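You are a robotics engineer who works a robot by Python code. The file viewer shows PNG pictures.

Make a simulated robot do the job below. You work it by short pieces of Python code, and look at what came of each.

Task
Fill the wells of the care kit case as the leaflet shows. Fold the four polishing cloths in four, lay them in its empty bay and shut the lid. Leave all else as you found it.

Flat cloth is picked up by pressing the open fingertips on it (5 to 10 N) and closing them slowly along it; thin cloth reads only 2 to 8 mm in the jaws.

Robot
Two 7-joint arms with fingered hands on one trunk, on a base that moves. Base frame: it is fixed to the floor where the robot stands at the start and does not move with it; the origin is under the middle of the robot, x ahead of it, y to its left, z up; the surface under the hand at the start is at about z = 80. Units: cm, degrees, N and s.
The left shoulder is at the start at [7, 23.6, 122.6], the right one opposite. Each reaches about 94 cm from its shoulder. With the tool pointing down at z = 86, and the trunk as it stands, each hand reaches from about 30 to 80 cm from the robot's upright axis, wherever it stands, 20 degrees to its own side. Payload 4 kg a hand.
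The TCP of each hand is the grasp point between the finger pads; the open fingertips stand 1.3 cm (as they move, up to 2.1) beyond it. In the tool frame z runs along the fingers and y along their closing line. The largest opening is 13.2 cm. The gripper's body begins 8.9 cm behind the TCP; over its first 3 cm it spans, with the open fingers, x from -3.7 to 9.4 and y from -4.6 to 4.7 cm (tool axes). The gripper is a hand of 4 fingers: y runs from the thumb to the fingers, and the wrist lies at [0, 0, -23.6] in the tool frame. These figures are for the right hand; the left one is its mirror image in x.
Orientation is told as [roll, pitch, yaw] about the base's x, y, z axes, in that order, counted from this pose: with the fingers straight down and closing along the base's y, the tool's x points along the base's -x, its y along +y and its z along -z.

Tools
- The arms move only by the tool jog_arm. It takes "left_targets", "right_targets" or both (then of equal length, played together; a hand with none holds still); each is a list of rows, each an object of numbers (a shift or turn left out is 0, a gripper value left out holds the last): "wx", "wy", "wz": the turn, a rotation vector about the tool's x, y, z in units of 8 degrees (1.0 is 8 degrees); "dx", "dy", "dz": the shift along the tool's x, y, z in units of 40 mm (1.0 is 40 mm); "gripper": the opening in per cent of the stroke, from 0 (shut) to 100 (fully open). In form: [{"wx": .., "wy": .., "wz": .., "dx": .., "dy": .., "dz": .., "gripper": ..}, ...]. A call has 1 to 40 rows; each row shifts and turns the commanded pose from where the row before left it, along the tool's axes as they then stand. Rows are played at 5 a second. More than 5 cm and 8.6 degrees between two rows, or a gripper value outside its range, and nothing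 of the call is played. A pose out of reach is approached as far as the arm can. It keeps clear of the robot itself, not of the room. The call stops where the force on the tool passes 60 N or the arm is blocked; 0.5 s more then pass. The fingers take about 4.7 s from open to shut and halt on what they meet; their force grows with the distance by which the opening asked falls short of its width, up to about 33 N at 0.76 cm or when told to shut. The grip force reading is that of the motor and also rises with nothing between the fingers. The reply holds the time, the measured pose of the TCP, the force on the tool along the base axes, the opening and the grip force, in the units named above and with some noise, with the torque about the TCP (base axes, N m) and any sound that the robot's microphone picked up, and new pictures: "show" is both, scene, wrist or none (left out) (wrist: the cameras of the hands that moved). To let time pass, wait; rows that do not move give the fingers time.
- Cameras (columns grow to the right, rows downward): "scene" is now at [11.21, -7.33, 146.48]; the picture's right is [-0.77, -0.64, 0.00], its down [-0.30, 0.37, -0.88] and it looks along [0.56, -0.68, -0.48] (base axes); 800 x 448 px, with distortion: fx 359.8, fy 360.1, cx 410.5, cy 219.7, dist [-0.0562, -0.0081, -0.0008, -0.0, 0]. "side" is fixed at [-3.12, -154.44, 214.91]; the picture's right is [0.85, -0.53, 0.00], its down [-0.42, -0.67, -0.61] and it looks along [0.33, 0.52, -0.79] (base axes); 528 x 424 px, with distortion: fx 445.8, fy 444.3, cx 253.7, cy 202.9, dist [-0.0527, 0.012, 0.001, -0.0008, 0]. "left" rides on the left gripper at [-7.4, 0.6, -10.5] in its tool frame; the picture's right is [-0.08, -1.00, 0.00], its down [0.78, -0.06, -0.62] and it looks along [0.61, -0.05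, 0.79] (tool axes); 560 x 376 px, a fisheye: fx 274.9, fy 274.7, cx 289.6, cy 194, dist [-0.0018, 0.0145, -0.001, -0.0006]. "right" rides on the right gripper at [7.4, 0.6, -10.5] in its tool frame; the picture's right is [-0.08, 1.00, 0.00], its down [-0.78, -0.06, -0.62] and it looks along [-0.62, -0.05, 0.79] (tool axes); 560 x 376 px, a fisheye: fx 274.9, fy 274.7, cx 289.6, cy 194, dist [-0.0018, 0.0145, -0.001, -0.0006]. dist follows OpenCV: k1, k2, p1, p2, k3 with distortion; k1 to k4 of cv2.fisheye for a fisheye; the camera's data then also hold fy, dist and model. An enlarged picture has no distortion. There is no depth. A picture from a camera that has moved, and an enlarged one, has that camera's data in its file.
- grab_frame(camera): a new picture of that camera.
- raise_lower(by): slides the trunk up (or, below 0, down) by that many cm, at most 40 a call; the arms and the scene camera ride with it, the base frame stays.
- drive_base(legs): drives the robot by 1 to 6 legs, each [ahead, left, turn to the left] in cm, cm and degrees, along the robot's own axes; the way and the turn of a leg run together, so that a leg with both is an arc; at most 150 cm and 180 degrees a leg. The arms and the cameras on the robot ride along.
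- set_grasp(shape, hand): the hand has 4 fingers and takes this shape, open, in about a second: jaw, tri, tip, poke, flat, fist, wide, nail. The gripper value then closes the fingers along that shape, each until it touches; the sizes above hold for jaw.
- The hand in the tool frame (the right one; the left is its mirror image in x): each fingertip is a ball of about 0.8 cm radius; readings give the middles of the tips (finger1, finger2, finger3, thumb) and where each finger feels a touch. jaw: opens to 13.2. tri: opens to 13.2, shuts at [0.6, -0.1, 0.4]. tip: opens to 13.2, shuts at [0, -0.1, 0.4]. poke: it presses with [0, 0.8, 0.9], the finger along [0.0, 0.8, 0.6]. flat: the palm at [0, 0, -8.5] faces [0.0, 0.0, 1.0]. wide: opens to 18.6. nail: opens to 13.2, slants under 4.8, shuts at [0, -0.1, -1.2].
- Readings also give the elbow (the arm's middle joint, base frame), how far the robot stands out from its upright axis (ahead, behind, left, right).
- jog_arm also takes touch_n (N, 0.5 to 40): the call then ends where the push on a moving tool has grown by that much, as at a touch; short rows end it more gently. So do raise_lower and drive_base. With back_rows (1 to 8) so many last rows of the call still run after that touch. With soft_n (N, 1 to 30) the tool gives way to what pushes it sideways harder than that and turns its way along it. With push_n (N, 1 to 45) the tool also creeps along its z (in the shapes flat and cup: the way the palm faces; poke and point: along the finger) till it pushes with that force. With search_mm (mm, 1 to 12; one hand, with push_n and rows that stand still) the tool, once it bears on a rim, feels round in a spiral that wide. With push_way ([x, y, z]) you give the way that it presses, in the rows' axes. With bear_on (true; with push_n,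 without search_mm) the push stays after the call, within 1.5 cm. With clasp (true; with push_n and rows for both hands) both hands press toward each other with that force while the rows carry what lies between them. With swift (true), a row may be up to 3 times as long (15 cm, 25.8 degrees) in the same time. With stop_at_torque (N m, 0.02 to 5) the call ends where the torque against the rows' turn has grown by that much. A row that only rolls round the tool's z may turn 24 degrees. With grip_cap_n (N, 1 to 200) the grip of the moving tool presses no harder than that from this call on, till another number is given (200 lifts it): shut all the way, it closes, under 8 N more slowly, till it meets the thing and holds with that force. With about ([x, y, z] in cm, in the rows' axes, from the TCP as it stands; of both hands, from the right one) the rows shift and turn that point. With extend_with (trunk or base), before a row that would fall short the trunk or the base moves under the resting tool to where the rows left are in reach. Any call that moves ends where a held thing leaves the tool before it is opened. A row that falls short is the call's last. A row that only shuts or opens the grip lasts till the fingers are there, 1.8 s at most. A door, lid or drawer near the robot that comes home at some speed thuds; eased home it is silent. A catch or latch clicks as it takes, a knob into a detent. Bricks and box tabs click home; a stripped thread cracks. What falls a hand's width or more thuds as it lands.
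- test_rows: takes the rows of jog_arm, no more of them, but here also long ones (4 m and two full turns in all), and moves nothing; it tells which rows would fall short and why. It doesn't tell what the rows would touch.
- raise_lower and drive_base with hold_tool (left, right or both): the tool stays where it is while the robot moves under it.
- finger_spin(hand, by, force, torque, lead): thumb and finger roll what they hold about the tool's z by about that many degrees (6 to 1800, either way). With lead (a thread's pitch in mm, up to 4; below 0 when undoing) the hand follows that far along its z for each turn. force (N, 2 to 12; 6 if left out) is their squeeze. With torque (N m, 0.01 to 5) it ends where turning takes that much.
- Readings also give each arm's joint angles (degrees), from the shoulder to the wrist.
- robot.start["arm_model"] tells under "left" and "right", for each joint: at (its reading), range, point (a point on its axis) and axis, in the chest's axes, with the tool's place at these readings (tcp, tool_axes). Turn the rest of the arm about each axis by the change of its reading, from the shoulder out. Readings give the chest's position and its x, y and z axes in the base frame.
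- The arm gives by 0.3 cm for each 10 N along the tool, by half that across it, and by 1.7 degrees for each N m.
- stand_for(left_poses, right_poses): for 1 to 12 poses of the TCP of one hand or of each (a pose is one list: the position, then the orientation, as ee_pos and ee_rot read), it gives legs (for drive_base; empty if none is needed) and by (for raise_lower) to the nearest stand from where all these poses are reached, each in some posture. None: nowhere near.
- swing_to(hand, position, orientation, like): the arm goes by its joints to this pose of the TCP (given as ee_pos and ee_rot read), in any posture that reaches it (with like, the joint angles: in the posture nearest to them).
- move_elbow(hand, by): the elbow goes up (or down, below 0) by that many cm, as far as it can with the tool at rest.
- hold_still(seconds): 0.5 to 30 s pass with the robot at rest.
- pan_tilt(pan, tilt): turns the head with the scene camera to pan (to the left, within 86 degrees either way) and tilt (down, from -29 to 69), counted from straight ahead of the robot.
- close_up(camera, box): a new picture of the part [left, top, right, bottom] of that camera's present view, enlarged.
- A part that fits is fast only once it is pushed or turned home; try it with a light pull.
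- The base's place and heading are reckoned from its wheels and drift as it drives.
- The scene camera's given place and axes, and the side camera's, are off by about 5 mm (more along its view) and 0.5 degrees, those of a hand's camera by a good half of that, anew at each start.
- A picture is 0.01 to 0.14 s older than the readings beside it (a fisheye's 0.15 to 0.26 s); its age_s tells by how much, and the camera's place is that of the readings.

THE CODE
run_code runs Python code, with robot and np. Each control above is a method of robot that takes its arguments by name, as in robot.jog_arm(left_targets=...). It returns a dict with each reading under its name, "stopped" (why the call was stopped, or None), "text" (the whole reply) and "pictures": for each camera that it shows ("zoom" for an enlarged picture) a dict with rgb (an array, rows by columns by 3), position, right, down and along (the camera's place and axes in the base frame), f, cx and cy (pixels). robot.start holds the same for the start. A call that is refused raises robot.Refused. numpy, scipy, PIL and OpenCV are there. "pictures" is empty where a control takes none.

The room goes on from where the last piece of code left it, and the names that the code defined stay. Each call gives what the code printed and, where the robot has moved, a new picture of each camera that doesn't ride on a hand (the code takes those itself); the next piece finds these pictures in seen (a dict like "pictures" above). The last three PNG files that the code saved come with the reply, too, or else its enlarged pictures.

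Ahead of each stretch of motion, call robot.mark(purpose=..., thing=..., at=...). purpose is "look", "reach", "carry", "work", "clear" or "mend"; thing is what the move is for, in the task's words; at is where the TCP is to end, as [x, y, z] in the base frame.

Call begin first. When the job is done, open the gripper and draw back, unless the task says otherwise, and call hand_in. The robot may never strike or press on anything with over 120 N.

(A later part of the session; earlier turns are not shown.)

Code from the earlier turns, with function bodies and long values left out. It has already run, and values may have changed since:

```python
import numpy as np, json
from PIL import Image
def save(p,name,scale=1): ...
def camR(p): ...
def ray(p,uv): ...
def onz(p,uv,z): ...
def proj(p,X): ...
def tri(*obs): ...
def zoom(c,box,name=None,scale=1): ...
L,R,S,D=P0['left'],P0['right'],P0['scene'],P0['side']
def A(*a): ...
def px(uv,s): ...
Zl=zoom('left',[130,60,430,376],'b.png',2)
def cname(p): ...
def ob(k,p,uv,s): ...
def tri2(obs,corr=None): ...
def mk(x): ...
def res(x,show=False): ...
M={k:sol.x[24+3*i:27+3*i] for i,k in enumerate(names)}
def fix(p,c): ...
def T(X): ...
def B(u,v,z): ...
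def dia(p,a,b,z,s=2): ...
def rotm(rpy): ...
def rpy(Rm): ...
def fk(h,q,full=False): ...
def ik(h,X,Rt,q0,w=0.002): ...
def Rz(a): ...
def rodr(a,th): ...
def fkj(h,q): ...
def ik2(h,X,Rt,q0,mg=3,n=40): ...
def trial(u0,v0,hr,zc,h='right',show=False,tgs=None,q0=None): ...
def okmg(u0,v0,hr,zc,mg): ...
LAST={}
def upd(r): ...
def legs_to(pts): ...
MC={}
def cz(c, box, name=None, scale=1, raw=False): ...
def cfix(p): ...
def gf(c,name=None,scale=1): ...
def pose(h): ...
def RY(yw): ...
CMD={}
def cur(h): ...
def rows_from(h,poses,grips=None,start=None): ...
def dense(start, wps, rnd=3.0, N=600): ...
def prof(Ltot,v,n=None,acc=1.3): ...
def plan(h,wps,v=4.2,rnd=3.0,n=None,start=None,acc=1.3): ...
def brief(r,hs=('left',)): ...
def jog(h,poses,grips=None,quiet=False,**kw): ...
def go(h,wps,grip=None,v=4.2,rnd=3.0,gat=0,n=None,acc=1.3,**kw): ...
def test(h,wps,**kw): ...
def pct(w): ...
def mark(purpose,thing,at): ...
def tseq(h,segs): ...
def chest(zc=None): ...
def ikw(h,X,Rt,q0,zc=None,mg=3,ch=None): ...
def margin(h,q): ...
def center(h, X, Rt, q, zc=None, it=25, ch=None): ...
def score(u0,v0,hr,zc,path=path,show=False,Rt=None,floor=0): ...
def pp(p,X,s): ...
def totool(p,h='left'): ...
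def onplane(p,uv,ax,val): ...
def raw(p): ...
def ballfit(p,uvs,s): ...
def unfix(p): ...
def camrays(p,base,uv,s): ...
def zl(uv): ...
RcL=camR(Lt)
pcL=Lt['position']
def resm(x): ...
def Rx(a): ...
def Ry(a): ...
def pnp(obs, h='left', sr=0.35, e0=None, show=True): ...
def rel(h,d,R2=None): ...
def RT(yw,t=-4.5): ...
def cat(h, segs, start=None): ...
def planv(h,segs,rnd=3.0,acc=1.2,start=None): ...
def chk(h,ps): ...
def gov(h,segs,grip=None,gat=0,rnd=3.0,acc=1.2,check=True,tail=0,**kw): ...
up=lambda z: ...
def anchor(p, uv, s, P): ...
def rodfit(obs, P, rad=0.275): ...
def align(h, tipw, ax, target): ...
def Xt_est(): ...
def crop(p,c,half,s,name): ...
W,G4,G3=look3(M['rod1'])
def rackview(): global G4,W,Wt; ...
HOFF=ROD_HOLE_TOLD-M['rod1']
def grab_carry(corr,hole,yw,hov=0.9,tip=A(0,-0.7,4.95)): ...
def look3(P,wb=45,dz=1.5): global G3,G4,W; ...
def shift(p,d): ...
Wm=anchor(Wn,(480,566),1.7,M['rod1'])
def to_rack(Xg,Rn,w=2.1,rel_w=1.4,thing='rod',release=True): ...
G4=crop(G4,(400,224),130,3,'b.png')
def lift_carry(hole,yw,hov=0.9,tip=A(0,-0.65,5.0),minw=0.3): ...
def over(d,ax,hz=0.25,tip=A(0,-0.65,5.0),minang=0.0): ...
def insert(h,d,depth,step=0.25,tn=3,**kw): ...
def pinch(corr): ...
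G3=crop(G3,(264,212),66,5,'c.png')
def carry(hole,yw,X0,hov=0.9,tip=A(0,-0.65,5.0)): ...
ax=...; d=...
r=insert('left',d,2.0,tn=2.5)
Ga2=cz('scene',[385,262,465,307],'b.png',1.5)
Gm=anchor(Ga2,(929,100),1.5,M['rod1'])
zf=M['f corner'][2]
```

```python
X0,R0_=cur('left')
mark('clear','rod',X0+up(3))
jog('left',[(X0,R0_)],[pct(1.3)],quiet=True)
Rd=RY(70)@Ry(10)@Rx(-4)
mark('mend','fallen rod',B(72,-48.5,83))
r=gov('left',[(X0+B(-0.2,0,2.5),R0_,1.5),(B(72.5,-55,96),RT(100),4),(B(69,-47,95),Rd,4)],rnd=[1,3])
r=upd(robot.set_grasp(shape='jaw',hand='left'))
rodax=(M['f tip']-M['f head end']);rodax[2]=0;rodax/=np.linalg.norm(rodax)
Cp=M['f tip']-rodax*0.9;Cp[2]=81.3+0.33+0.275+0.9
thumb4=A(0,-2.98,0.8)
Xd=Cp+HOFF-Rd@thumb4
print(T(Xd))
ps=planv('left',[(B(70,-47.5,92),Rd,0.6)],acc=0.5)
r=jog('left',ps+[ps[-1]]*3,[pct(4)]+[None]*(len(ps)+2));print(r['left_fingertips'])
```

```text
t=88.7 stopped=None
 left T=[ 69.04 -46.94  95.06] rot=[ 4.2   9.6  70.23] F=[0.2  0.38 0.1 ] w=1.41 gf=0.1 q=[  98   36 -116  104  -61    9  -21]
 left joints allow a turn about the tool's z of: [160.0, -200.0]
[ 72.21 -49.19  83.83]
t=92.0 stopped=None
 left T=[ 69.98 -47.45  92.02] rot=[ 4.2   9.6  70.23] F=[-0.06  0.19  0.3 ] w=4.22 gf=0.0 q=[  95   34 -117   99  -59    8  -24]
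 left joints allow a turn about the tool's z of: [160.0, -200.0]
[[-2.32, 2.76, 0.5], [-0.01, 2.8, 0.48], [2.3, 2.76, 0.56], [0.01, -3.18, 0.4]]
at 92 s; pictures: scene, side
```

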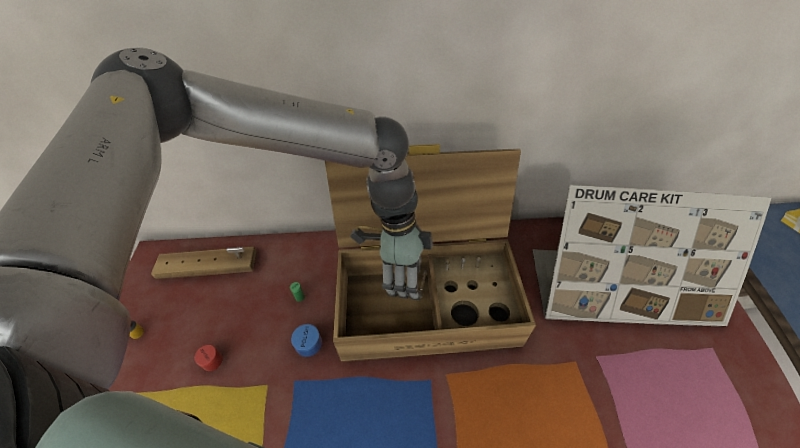

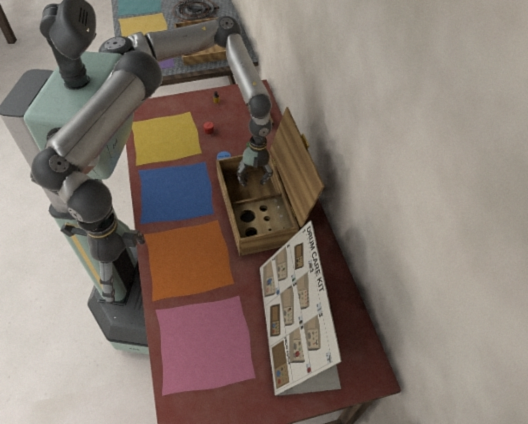

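```python
thumb4=A(*LAST['left_fingertips'][3])
Xd=Cp+HOFF-Rd@thumb4
r=gov('left',[(Xd+B(-0.6,0.8,4),Rd,1.5),(Xd+up(0.7),Rd,0.8)],rnd=1,acc=0.6,tail=2,touch_n=4)
W=cz('left',[250,80,430,260],'a.png',1.7);Wt=totool(W)
Ga2=cz('scene',[375,252,465,312],'b.png',1.3)
print(pp(Wt,thumb4,1.7),pp(shift(W,-HOFF),np.array([M['f tip'],M['f collar']]),1.7))
```

```text
t=95.9 stopped=None
 left T=[ 71.95 -49.09  84.16] rot=[ 4.2   9.6  70.23] F=[-0.12  0.7   0.4 ] w=3.81 gf=0.2 q=[  87   28 -120   86  -52    8  -29]
 left joints allow a turn about the tool's z of: [150.0, -220.0]
[461.7 572.4] [[378.5 445.4]
 [730.7 500.8]]
at 96 s; pictures: scene, side, a.png, b.png
```

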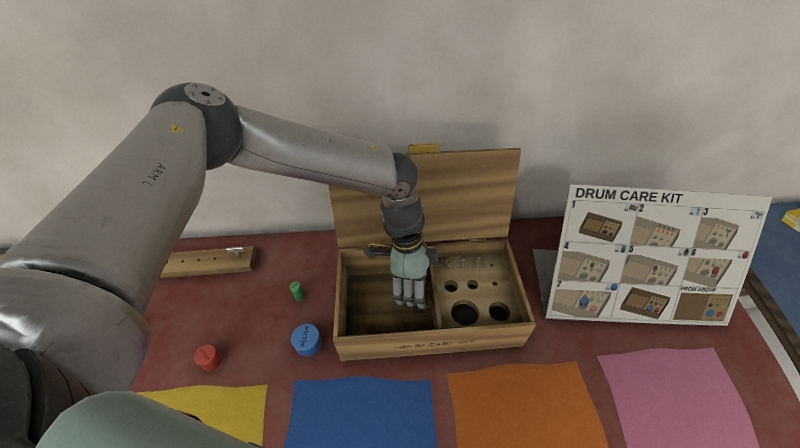

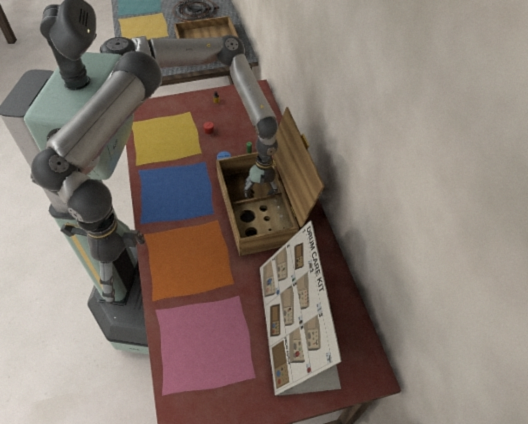

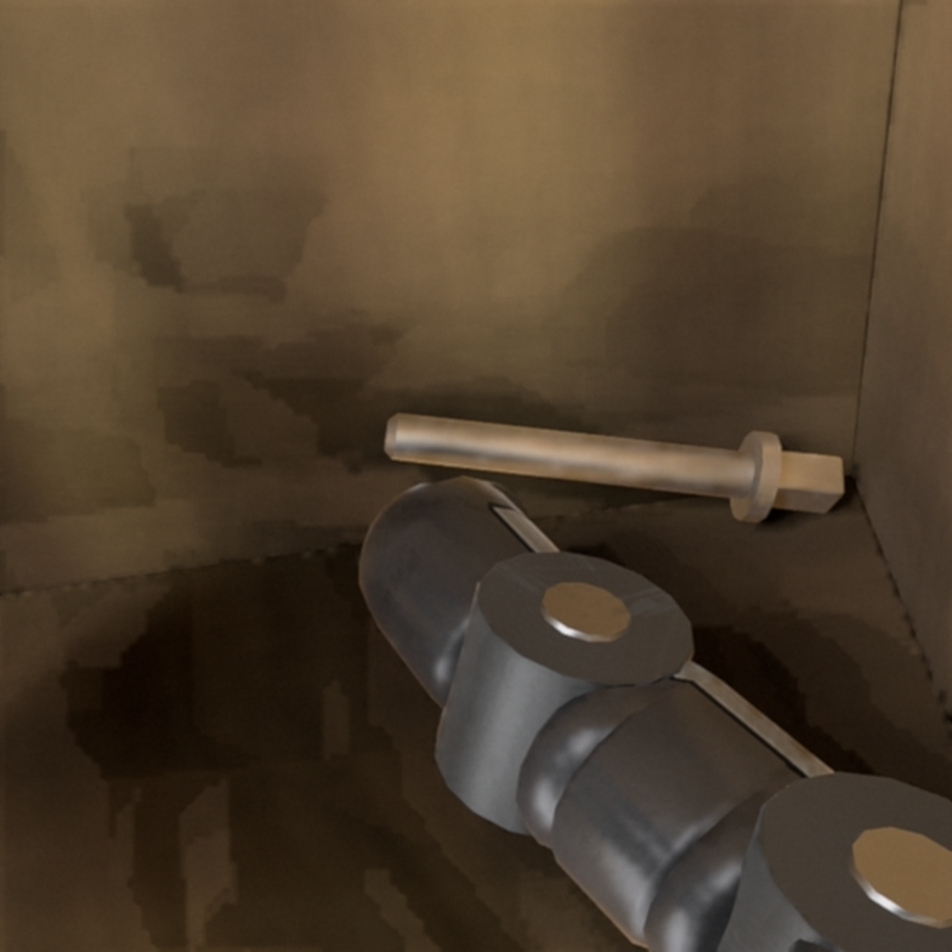

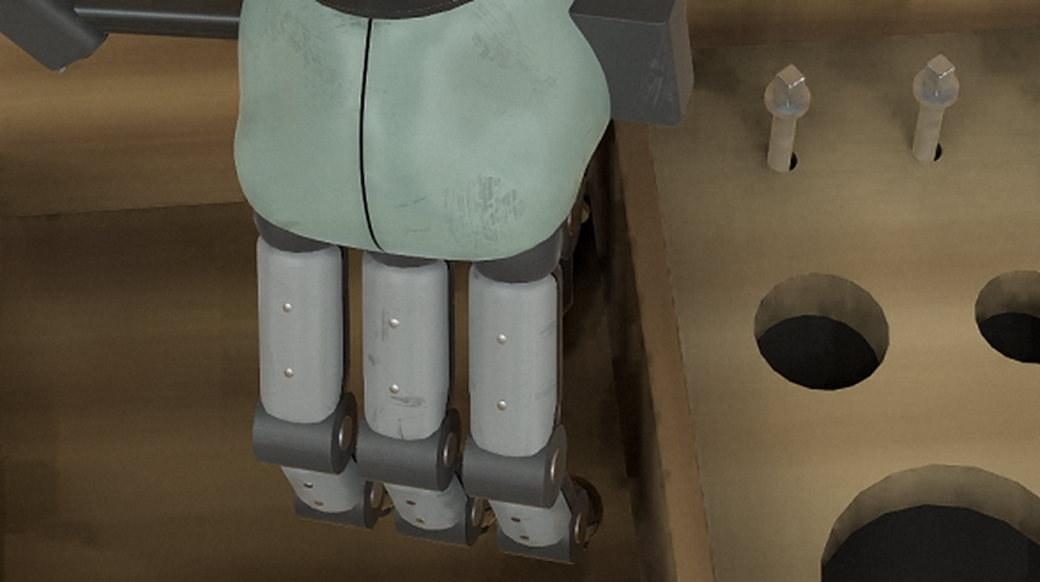

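```python
tipw=onz(W,px((392,436),1.7),81.3+0.29);colw=onz(W,px((756,476),1.7),81.3+0.525);print(T(tipw),T(colw),np.linalg.norm(tipw-colw))
rodax=tipw-colw;rodax[2]=0;rodax/=np.linalg.norm(rodax);print(T(rodax))
X,Rm=pose('left');thw=X+Rm@A(*LAST['left_fingertips'][3])
tgt=tipw-rodax*1.0+B(0,-0.05,0);dl=tgt-thw;print(T(dl))
Xc,Rc=cur('left');X1=Xc+A(dl[0],dl[1],0)
ps=[(X1-up(0.2*i),Rc) for i in range(0,8)]
r=jog('left',ps,touch_n=2.0)
W=cz('left',[250,80,430,260],'a.png',1.2)
```

```text
[ 74.23 -49.86  81.59] [ 78.16 -51.08  81.83] 4.119178110478039
[-0.95  0.3   0.  ]
[ 0.53  0.01 -2.  ]
t=98.0 stopped=stopped in row 8 (left hand): the force on the tool changed by as much as was asked; the commanded pose now lies on the row's line, as far along as the tool got
 left T=[ 72.5  -49.15  83.21] rot=[ 4.2   9.6  70.23] F=[0.32 0.31 0.4 ] w=3.97 gf=0.2 q=[  86   27 -121   83  -51    9  -30]
 left joints allow a turn about the tool's z of: [150.0, -220.0]
 stopped in row 8 (left hand): the force on the tool changed by as much as was asked; the commanded pose now lies on the row's line, as far along as the tool got
at 98 s; pictures: scene, side, a.png
```

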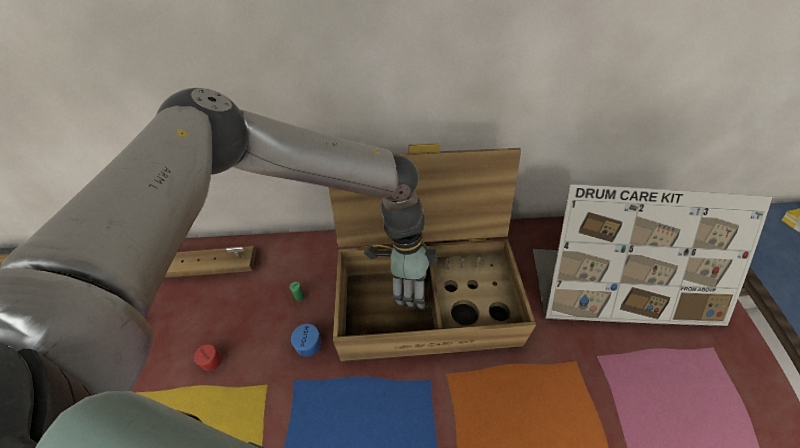

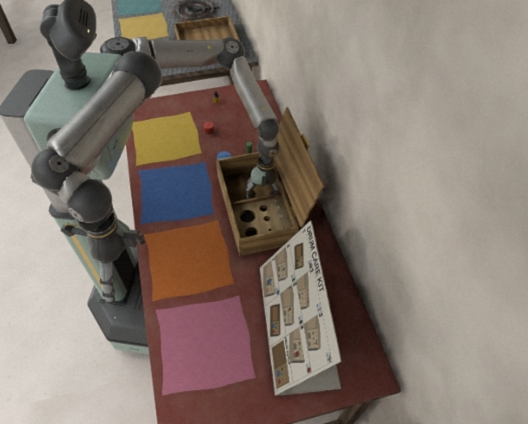

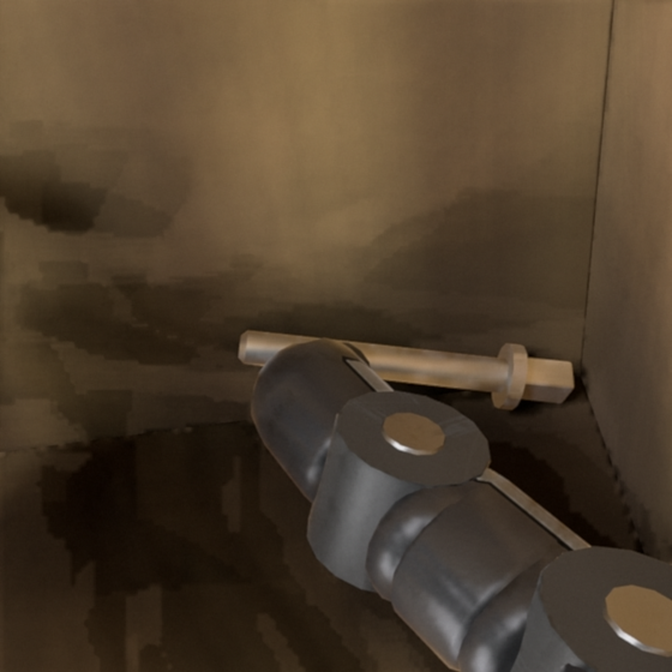

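```python
Xc,Rc=cur('left');way=[float(x) for x in Rc.T@A(0,0,-1)]
X1=Xc-up(0.12)
ps=[(X1,Rc)]*2+[(X1+rodax*s_,Rc) for s_ in np.linspace(0,5.3,15)[1:]]+[(X1+rodax*5.3,Rc)]*2
r=jog('left',ps,push_n=3,push_way=way)
W=cz('left',[250,80,430,260],'a.png',1.2)
```

```text
t=101.8 stopped=None
 left T=[ 67.44 -47.52  82.52] rot=[ 4.    9.6  70.23] F=[1.01 0.11 2.4 ] w=3.97 gf=0.1 q=[  85   31 -120   95  -51    1  -25]
 left_touch: [-, -, -, [-0.58, -3.24, 1.46]]
 left joints allow a turn about the tool's z of: [160.0, -210.0]
at 102 s; pictures: scene, side, a.png
```

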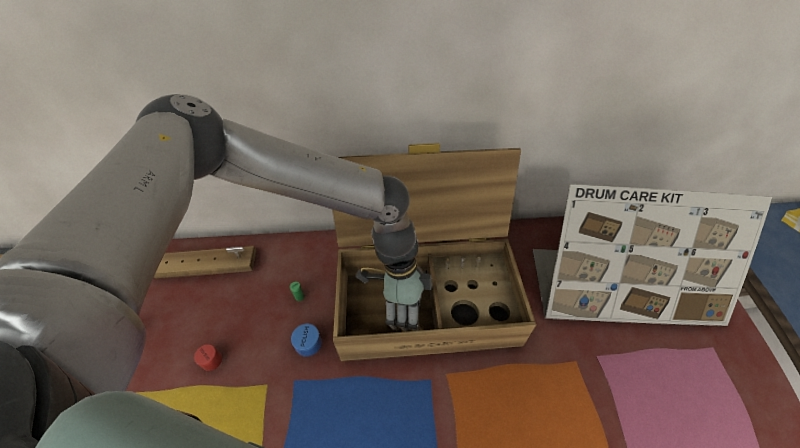

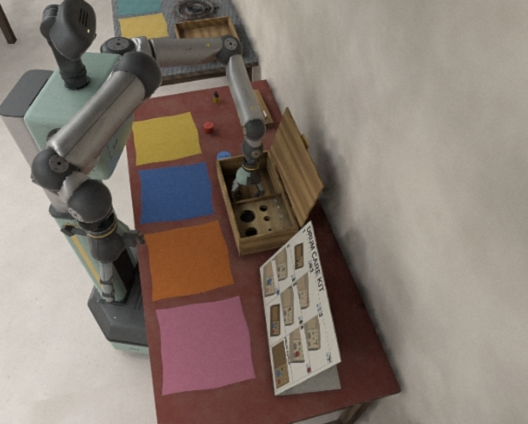

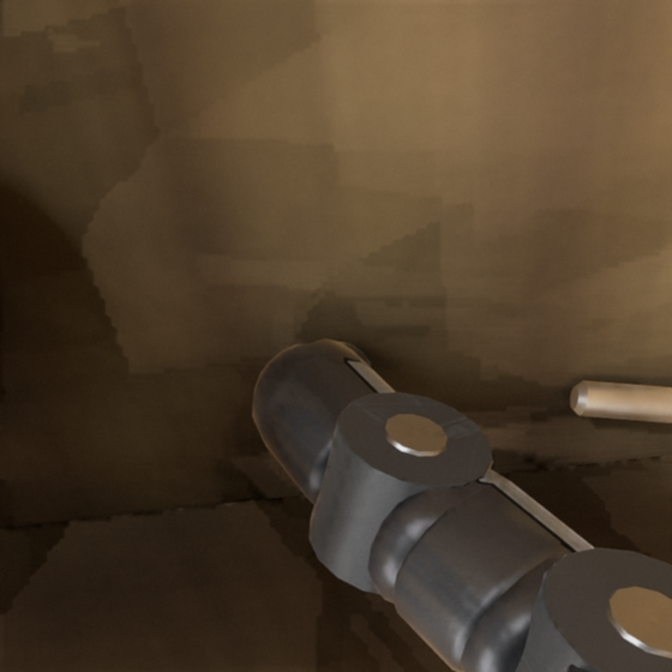

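```python
W=cz('left',[300,90,520,250],'a.png',1.7)
Ga2=cz('scene',[375,252,465,312],'b.png',1.3)
# nail in profile, from earlier pictures
Image.fromarray(np.asarray(Zl['rgb'])).crop((440,170,560,290)).resize((600,600),Image.LANCZOS).save('c.png')
X,Rm=pose('left');print('floor z told',(X+Rm@A(-0.58,-3.24,1.46))[2])
```

```text
floor z told 80.76438066887921
at 102 s; pictures: a.png, b.png, c.png
```

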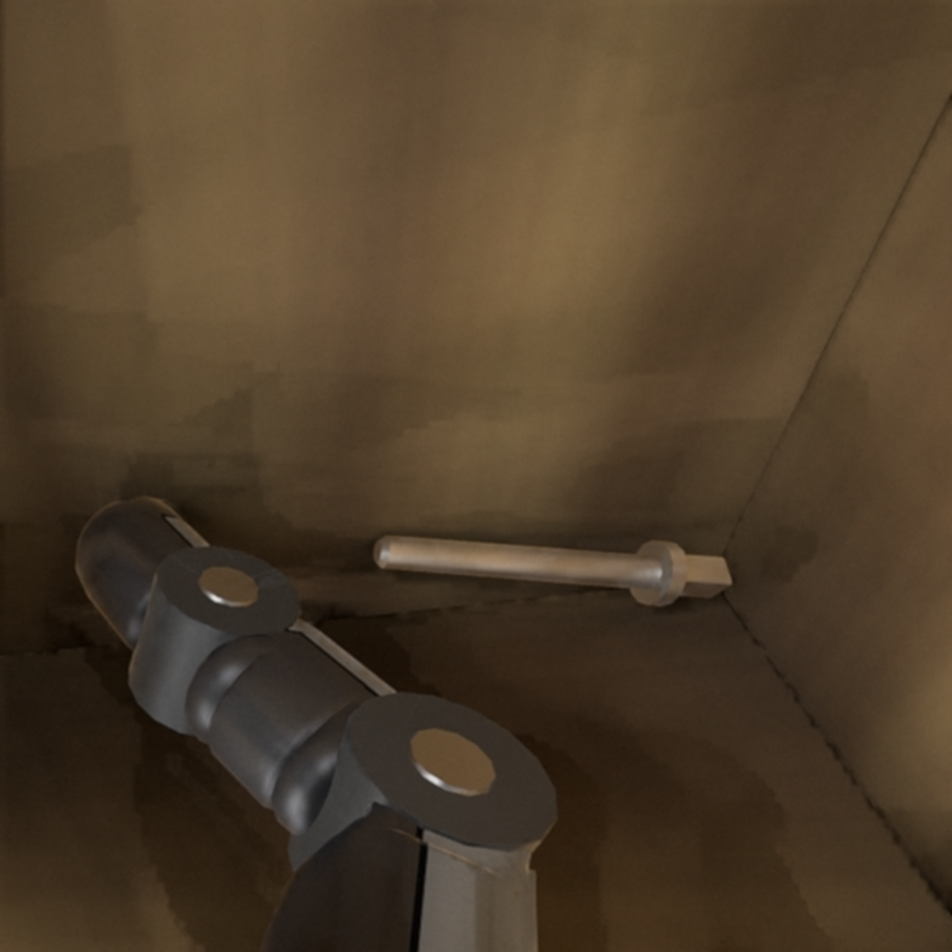

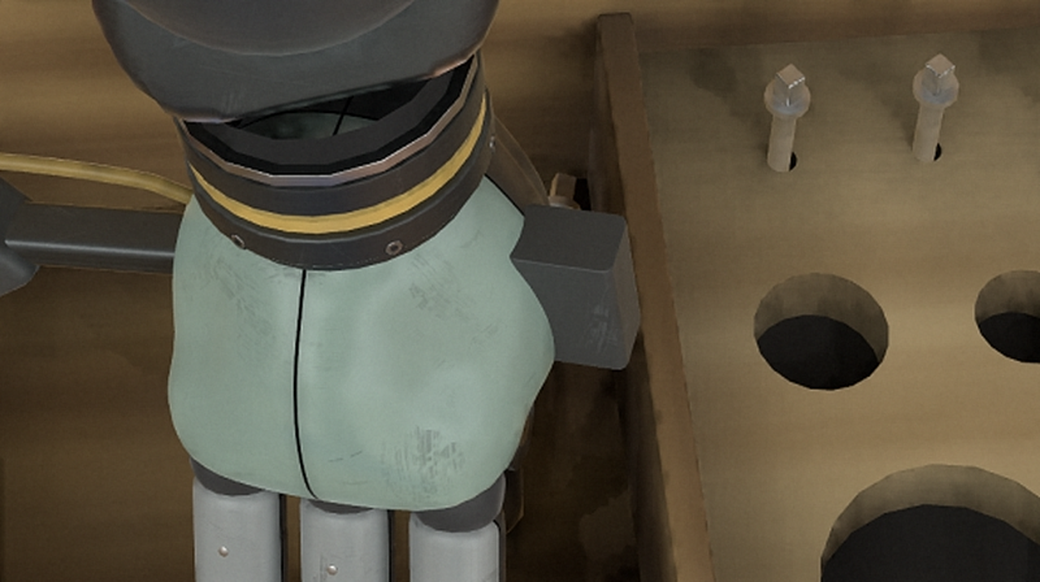

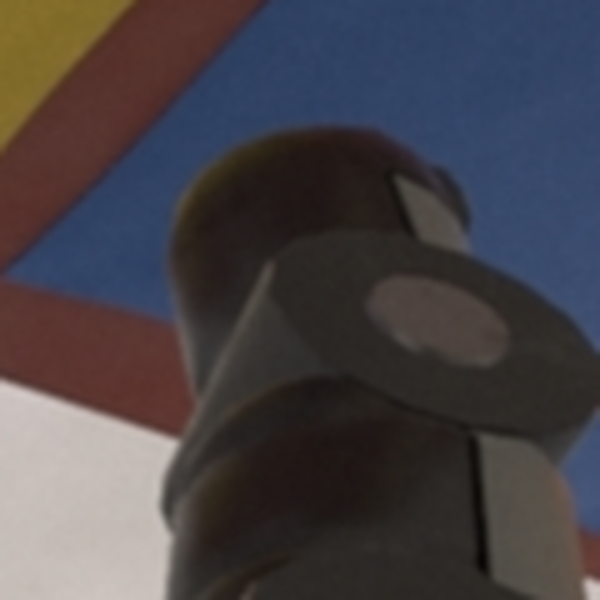

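```python
def ltool(pic_raw):
    # calibrated left camera in the tool frame for a full picture
    q=dict(pic_raw);q['position']=pcL+RcL@MC['left'][1];Rm=RcL@MC['left'][0]
    q['right'],q['down'],q['along']=Rm[:,0],Rm[:,1],Rm[:,2];return q
LT=ltool(L)
for n,uv in {'open thDIP':(879,398),'open thPIP':(881,497),'open f1DIP':(228,279),'open f1PIP':(187,371)}.items(): print(n,onplane(LT,px(uv,2),0,-1.1 if 'th' in n else -3.3))
for n,uv in {'2cm thDIP':(712,383),'thPIP':(838,484),'fDIP':(412,357),'fPIP':(308,459)}.items(): print(n,onplane(LT,px(uv,2),0,-1.1 if 'th' in n else -1.0))
Wt=totool(W)
for n,uv in {'4cm thDIP':(228,584),'thPIP':(452,760)}.items(): print(n,onplane(Wt,px(uv,1.7),0,-1.15))
for zf in (80.8,81.0,81.2):
    a=onz(W,px((380,553),1.7),zf+0.29);b=onz(W,px((660,574),1.7),zf+0.525);c=onz(W,px((719,580),1.7),zf)
    print(zf,T(a),T(b),np.linalg.norm(a-b),'divider',T(onz(W,px((10,656),1.7),zf)),T(onz(W,px((590,594),1.7),zf)),'back',T(onz(W,px((940,118),1.7),zf)))
```

```text
open thDIP [-1.1  -7.12 -1.66]
open thPIP [-1.1  -5.78 -4.65]
open f1DIP [-3.3  6.7 -2.1]
open f1PIP [-3.3   5.77 -4.97]
2cm thDIP [-1.1  -3.   -1.54]
thPIP [-1.1  -4.94 -4.32]
fDIP [-1.    3.31 -1.16]
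fPIP [-1.    4.49 -4.33]
4cm thDIP [-1.15 -3.7  -1.73]
thPIP [-1.15 -5.42 -4.58]
80.8 [ 74.15 -50.2   81.09] [ 78.37 -51.28  81.33] 4.361704625349657 divider [ 67.22 -52.26  80.8 ] [ 77.78 -52.26  80.8 ] back [ 79.47 -44.7   80.8 ]
81.0 [ 74.09 -49.99  81.29] [ 78.22 -51.04  81.53] 4.27341985226879 divider [ 67.29 -52.01  81.  ] [ 77.65 -52.01  81.  ] back [ 79.31 -44.59  81.  ]
81.2 [ 74.03 -49.77  81.49] [ 78.08 -50.8   81.73] 4.185145637085982 divider [ 67.36 -51.76  81.2 ] [ 77.53 -51.76  81.2 ] back [ 79.15 -44.48  81.2 ]
at 102 s; pictures: none, as the robot has not moved
```

```python
ZF=80.88
tipw=onz(W,px((380,553),1.7),ZF+0.29);colw=onz(W,px((660,574),1.7),ZF+0.525)
rodax=tipw-colw;rodax[2]=0;rodax/=np.linalg.norm(rodax)
Rd=RY(6)@Ry(-17)@Rx(-2)
th12=A(0,-7.15,0.45)
Cp=tipw-rodax*1.4;Cp[2]=ZF+0.36+0.275+0.9
Xd=Cp-Rd@th12;print(T(Cp),T(Xd))
X0,R0_=cur('left')
Xm=B(69.8,-43.3,86.5)
mark('mend','fallen rod',Xd)
ps=planv('left',[(X0+up(1.5),R0_,1.5),(Xm,Rd,3.0)],rnd=1)
g=[None]*len(ps);g[len(ps)//2]=pct(12.3)
assert chk('left',ps)
ps2=planv('left',[(Xd+B(-1.0,0.4,2.0),Rd,0.8)],start=ps[-1],acc=0.5)
r=jog('left',ps+ps2+[ps2[-1]]*2,g+[None]*(len(ps2)+2));print(r['left_fingertips'])
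W=cz('left',[330,110,510,290],'a.png',1.5)
Ga2=cz('scene',[330,200,480,340],'b.png',1.0)
```

```text
[ 75.48 -50.46  82.42] [ 74.53 -43.39  83.08]
t=106.8 stopped=None
 left T=[ 73.5  -43.02  85.04] rot=[  2.1  -16.7    6.13] F=[-0.25  0.13  0.1 ] w=12.29 gf=0.0 q=[  90   27 -125  102  -61  -22  -78]
 left joints allow a turn about the tool's z of: [100.0, -260.0]
[[-2.28, 6.99, 0.49], [-0.04, 6.95, 0.5], [2.32, 7.0, 0.5], [0.01, -7.11, 0.38]]
at 107 s; pictures: scene, side, a.png, b.png
```

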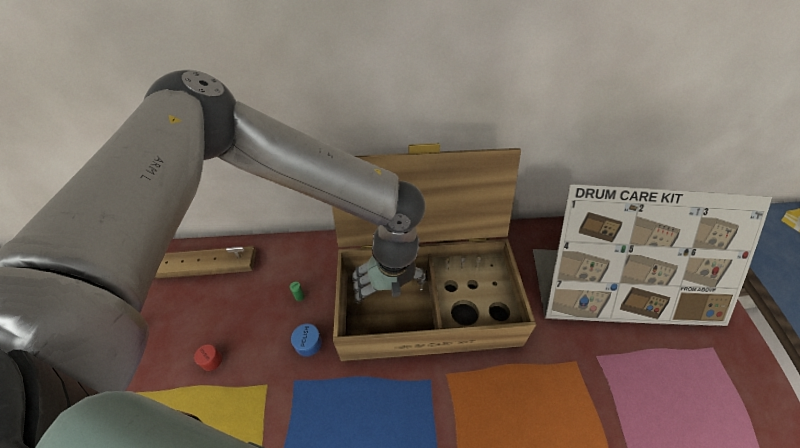

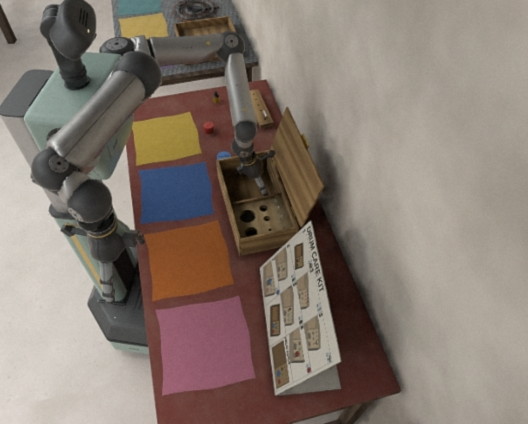

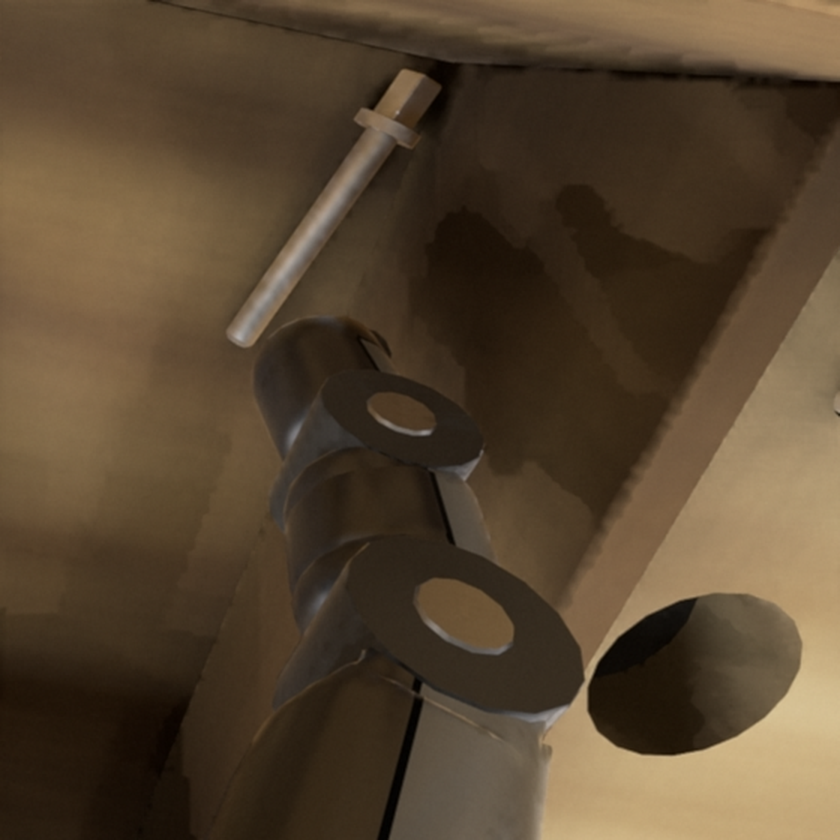

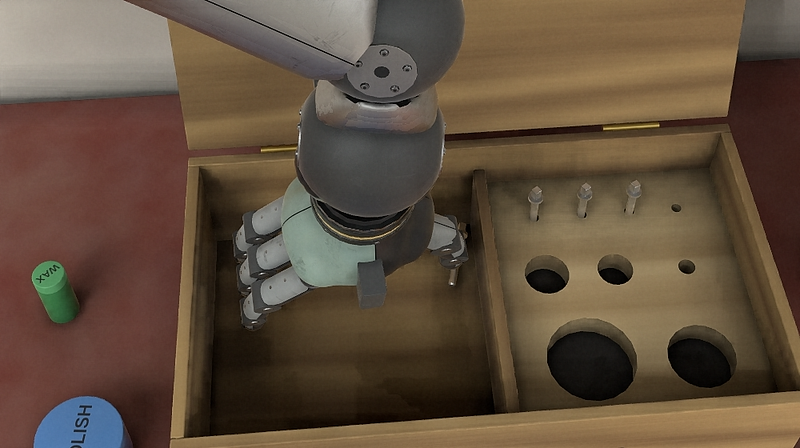

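```python
for zf in (80.7,80.9,81.1):
    a=onz(W,px((239,338),1.5),zf+0.29);b=onz(W,px((387,128),1.5),zf+0.525);print(zf,T(a),T(b),np.linalg.norm(a-b))
tipw=onz(W,px((239,338),1.5),ZF+0.29);colw=onz(W,px((387,128),1.5),ZF+0.525)
rodax=tipw-colw;rodax[2]=0;rodax/=np.linalg.norm(rodax)
X,Rm=pose('left');thw=X+Rm@A(*LAST['left_fingertips'][3])
dl=tipw-rodax*1.4-thw;print(T(dl),T(rodax))
Xc,Rc=cur('left');X1=Xc+A(dl[0],dl[1],0)
r=gov('left',[(X1-up(1.0),Rc,0.5),(X1-up(2.6),Rc,0.2)],rnd=0.3,acc=0.5,touch_n=2.0,check=False)
W=cz('left',[330,110,510,290],'a.png',1.2)
print('thumb centre z',(pose('left')[0]+pose('left')[1]@A(*LAST['left_fingertips'][3]))[2])
```

```text
80.7 [ 74.02 -50.35  80.99] [ 78.15 -51.42  81.23] 4.271191008417499
80.9 [ 74.06 -50.26  81.19] [ 78.14 -51.31  81.43] 4.218218800808828
81.1 [ 74.11 -50.16  81.39] [ 78.14 -51.19  81.62] 4.1652492373995695
[ 0.98 -0.56 -3.25] [-0.97  0.25  0.  ]
t=109.7 stopped=stopped in row 12 (left hand): the force on the tool changed by as much as was asked; the commanded pose now lies on the row's line, as far along as the tool got
 left T=[ 74.44 -43.62  82.96] rot=[  1.9  -16.7    6.23] F=[-0.28  0.23  1.5 ] w=12.29 gf=0.1 q=[  88   26 -125   97  -59  -22  -80]
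 left_touch: [-, -, -, [0.21, -7.09, 1.21]]
 left joints allow a turn about the tool's z of: [100.0, -270.0]
 stopped in row 12 (left hand): the force on the tool changed by as much as was asked; the commanded pose now lies on the row's line, as far along as the tool got
thumb centre z 82.36756327797193
at 110 s; pictures: scene, side, a.png
```

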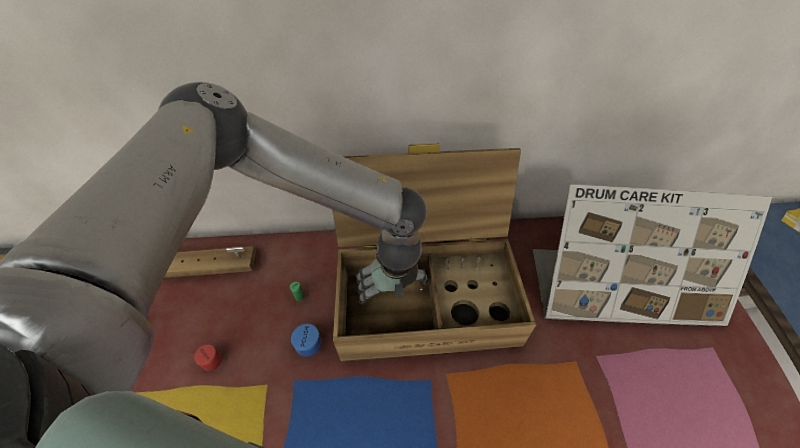

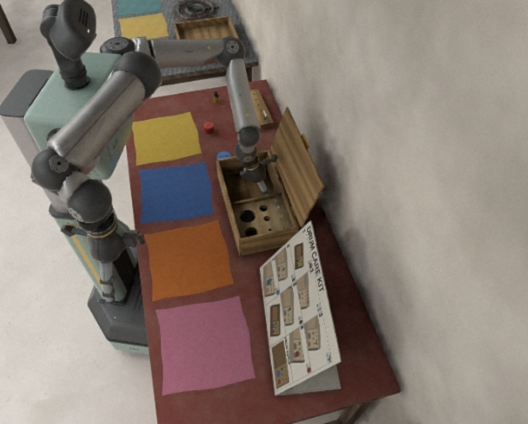

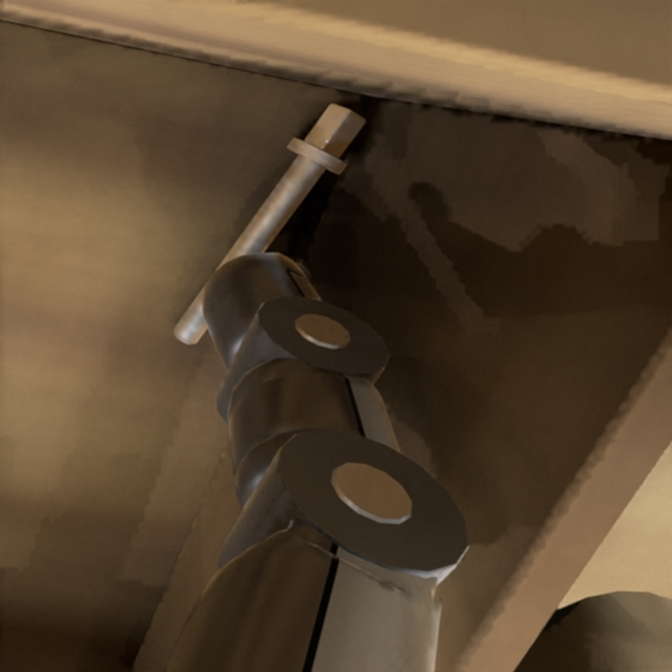

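```python
Xc,Rc=cur('left');way=[float(x) for x in Rc.T@A(0,0,-1)]
X1=Xc-up(0.05)
ps=[(X1,Rc)]+[(X1+rodax*s_,Rc) for s_ in np.linspace(0,6.7,18)[1:]]+[(X1+rodax*6.7,Rc)]*2
r=jog('left',ps,push_n=3,push_way=way)
W=cz('left',[330,110,510,290],'a.png',1.2)
Ga2=cz('scene',[330,230,480,360],'b.png',1.0)
```

```text
t=114.2 stopped=None
 left T=[ 68.02 -41.94  82.44] rot=[  2.2  -16.7    6.03] F=[ 0.6  -0.23  3.  ] w=12.32 gf=0.1 q=[  86   26 -126  108  -62  -29  -71]
 left_touch: [-, -, [2.83, 7.45, 1.26], [0.6, -7.91, 1.17]]
 left joints allow a turn about the tool's z of: [110.0, -250.0]
at 114 s; pictures: scene, side, a.png, b.png
```

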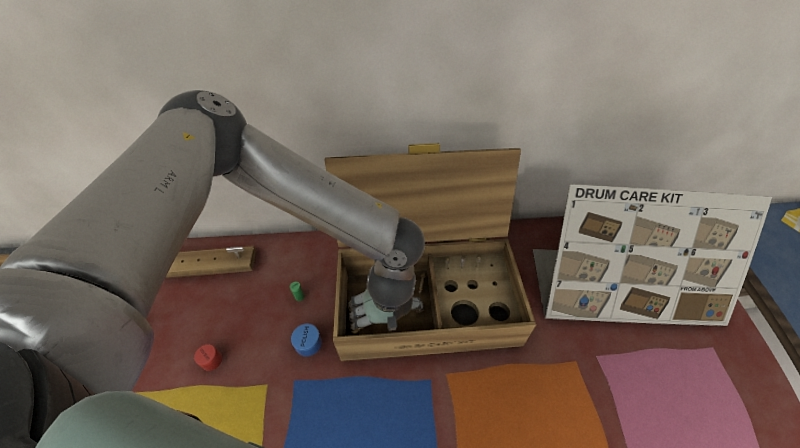

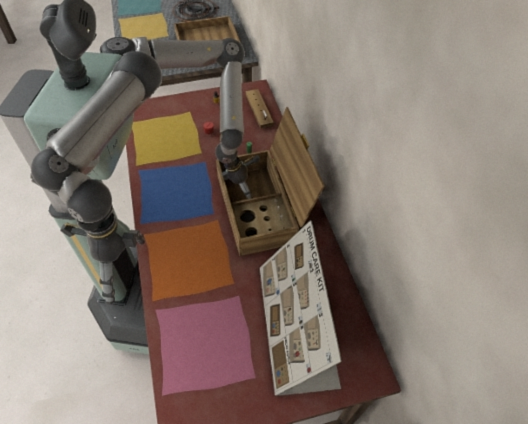

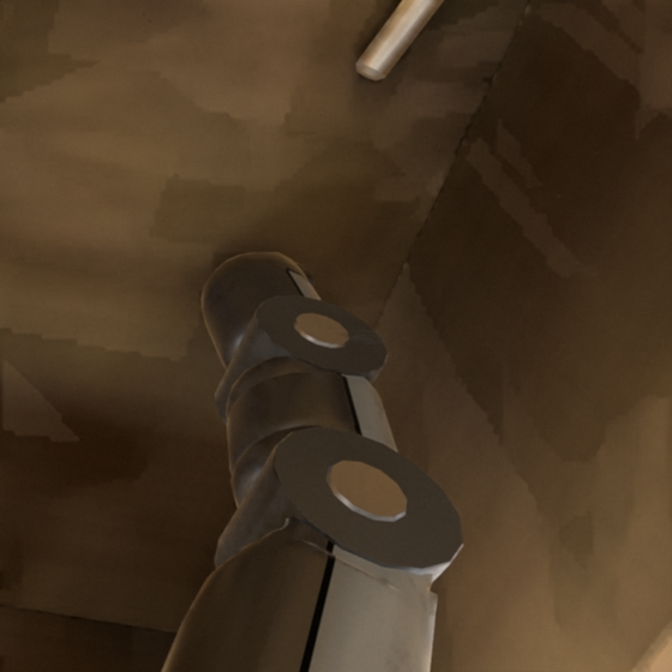

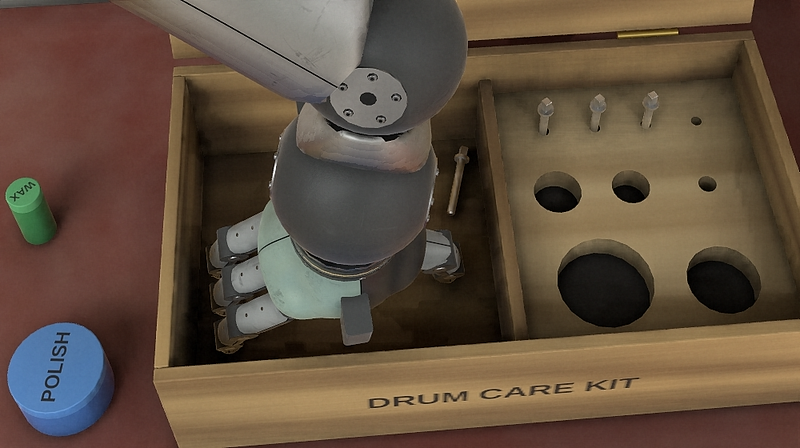

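```python
W=cz('left',[380,20,520,200],'a.png',1.5)
Ga2=cz('scene',[385,262,465,307],'b.png',1.2)
X,Rm=pose('left');print('floor',(X+Rm@A(2.83,7.45,1.26))[2],(X+Rm@A(0.6,-7.91,1.17))[2],LAST['left_fingertips'])
```

```text
floor 80.69472980701106 80.8569169106165 [[-2.28, 6.99, 0.49], [-0.04, 6.95, 0.5], [2.31, 6.92, 0.49], [0.01, -7.11, 0.38]]
at 114 s; pictures: a.png, b.png
```

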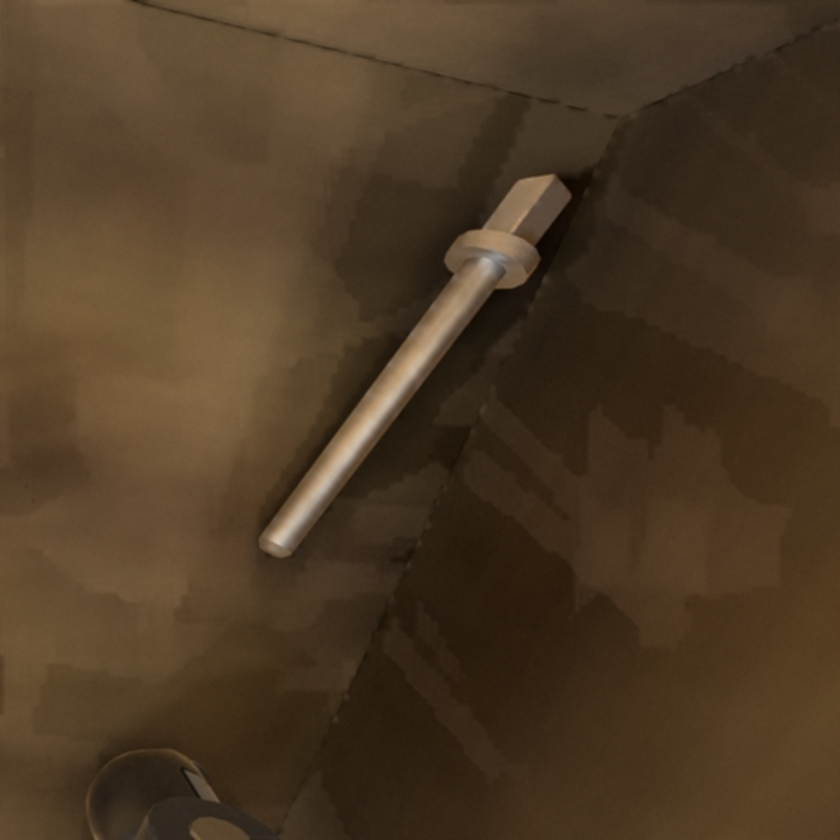

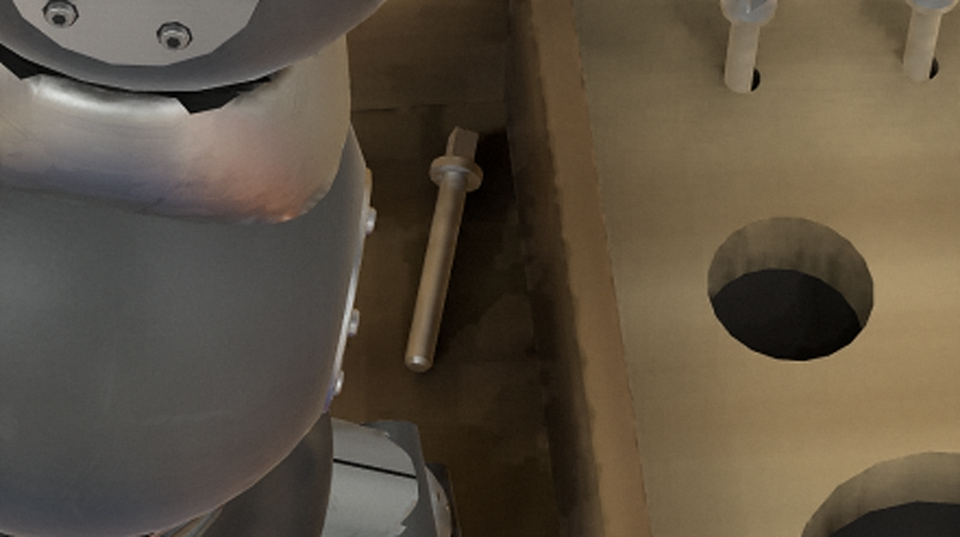

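```python
ZF=80.82
tipw=onz(W,px((276,547),1.5),ZF+0.29);colw=onz(W,px((493,259),1.5),ZF+0.525);cor=onz(W,px((621,118),1.5),ZF);dv=onz(W,px((335,720),1.5),ZF)
print(T(tipw),T(colw),np.linalg.norm(tipw-colw),T(cor),T(dv))
rodax=tipw-colw;rodax[2]=0;rodax/=np.linalg.norm(rodax)
Rd=RY(6)@Ry(-17)@Rx(-3.5);th12=A(*LAST['left_fingertips'][3])
Cp=tipw-rodax*2.0;cu,cv_,_=T(Cp);vth=max(cv_-1.0,T(dv)[1]+1.1);print(cu,cv_,vth)
Cp=B(cu,vth,ZF+0.95);Xd=Cp-Rd@th12
X0,R0_=cur('left')
mark('mend','fallen rod',Xd)
r=gov('left',[(X0+up(1.8),Rd,1.5),(Xd+up(1.8),Rd,2.0),(Xd+up(1.0),Rd,0.6)],rnd=0.8,acc=0.7)
r=gov('left',[(Xd-up(0.2),Rd,0.2)],acc=0.5,touch_n=2.0,check=False)
W=cz('left',[330,90,510,270],'a.png',1.2)
print('thumb centre',T(pose('left')[0]+pose('left')[1]@A(*LAST['left_fingertips'][3])))
```

```text
[ 73.35 -49.85  81.11] [ 77.44 -51.    81.34] 4.258638814170099 [ 79.45 -52.21  80.82] [ 70.88 -52.27  80.82]
75.2719797335764 -50.39027472757067 -51.173800815389285
t=116.1 stopped=None
 left T=[ 74.39 -44.09  83.51] rot=[  3.1  -17.1    5.93] F=[-0.23  3.7   1.5 ] w=12.29 gf=0.0 q=[  88   24 -124   96  -62  -22  -79]
 left_touch: [-, -, -, [0.1, -7.94, -1.76]]
 left joints allow a turn about the tool's z of: [100.0, -260.0]
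t=117.2 stopped=stopped in row 3 (left hand): the force on the tool changed by as much as was asked; the commanded pose now lies on the row's line, as far along as the tool got
 left T=[ 74.41 -43.95  83.3 ] rot=[  3.1  -17.2    5.93] F=[-0.23  4.02  0.6 ] w=12.32 gf=0.0 q=[  87   25 -124   96  -62  -22  -80]
 left_touch: [-, -, -, [0.11, -7.95, -1.67]]
 left joints allow a turn about the tool's z of: [100.0, -260.0]
 stopped in row 3 (left hand): the force on the tool changed by as much as was asked; the commanded pose now lies on the row's line, as far along as the tool got
thumb centre [ 75.38 -50.99  82.5 ]
at 117 s; pictures: scene, side, a.png
```

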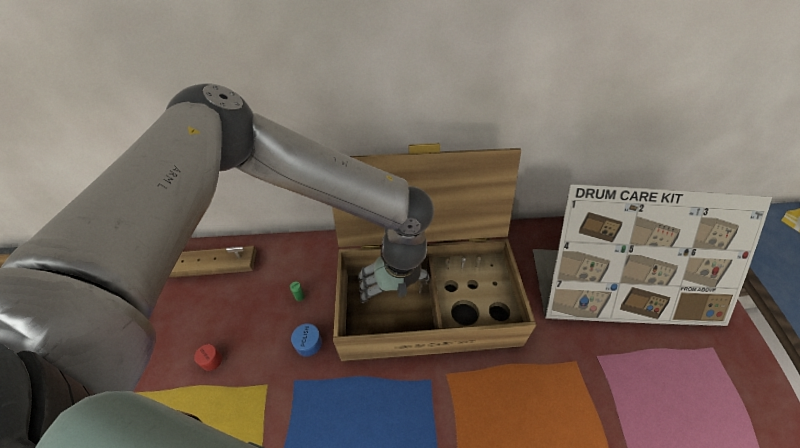

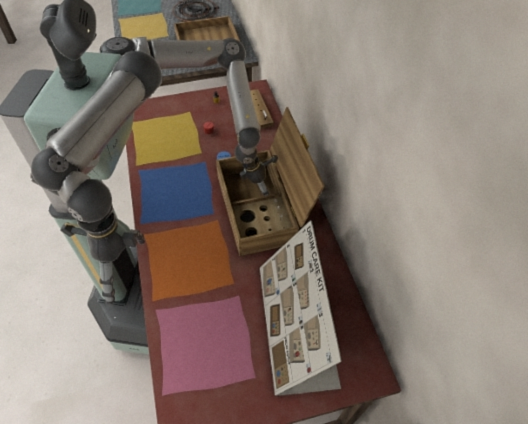

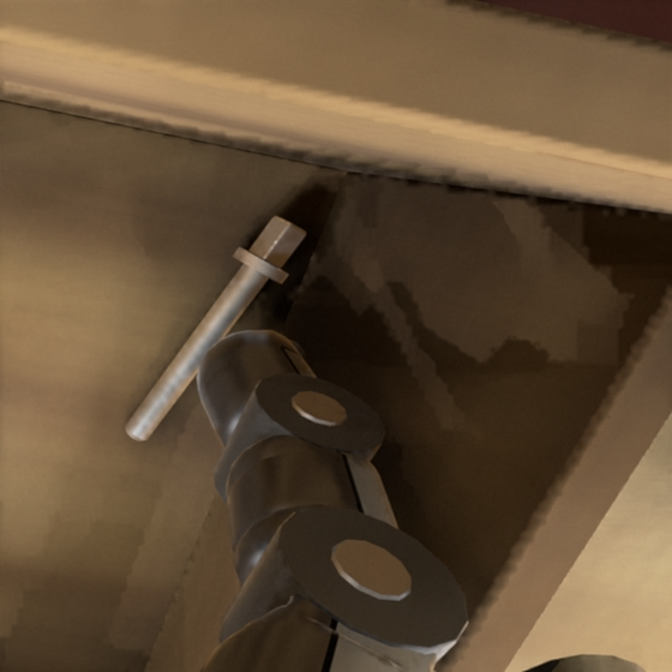

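```python
X0,R0_=pose('left');CMD.pop('left',None)
X1=X0+B(0,0.28,0)
ps=[(X1,R0_),(X1,R0_)];jog('left',ps)
r=gov('left',[(X1-up(1.0),R0_,0.2)],acc=0.5,touch_n=1.8,check=False)
print('thumb centre',T(pose('left')[0]+pose('left')[1]@A(*LAST['left_fingertips'][3])))
W=cz('left',[330,90,510,270],'a.png',1.2)
```

```text
t=118.0 stopped=None
 left T=[ 74.33 -43.85  83.31] rot=[  3.2  -17.2    5.93] F=[ 0.44  2.24 -0.1 ] w=12.35 gf=0.1 q=[  87   25 -124   96  -62  -23  -79]
 left_touch: [-, -, -, [0.08, -8.15, -1.86]]
 left joints allow a turn about the tool's z of: [100.0, -260.0]
t=119.4 stopped=stopped in row 5 (left hand): the force on the tool changed by as much as was asked; the commanded pose now lies on the row's line, as far along as the tool got
 left T=[ 74.31 -43.85  82.91] rot=[  3.   -17.2    5.93] F=[-0.23  1.39  1.2 ] w=12.29 gf=0.1 q=[  87   25 -124   96  -61  -23  -80]
 left_touch: [-, -, -, [0.07, -8.11, -1.75]]
 left joints allow a turn about the tool's z of: [100.0, -260.0]
 stopped in row 5 (left hand): the force on the tool changed by as much as was asked; the commanded pose now lies on the row's line, as far along as the tool got
thumb centre [ 75.18 -50.93  82.3 ]
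at 119 s; pictures: scene, side, a.png
```

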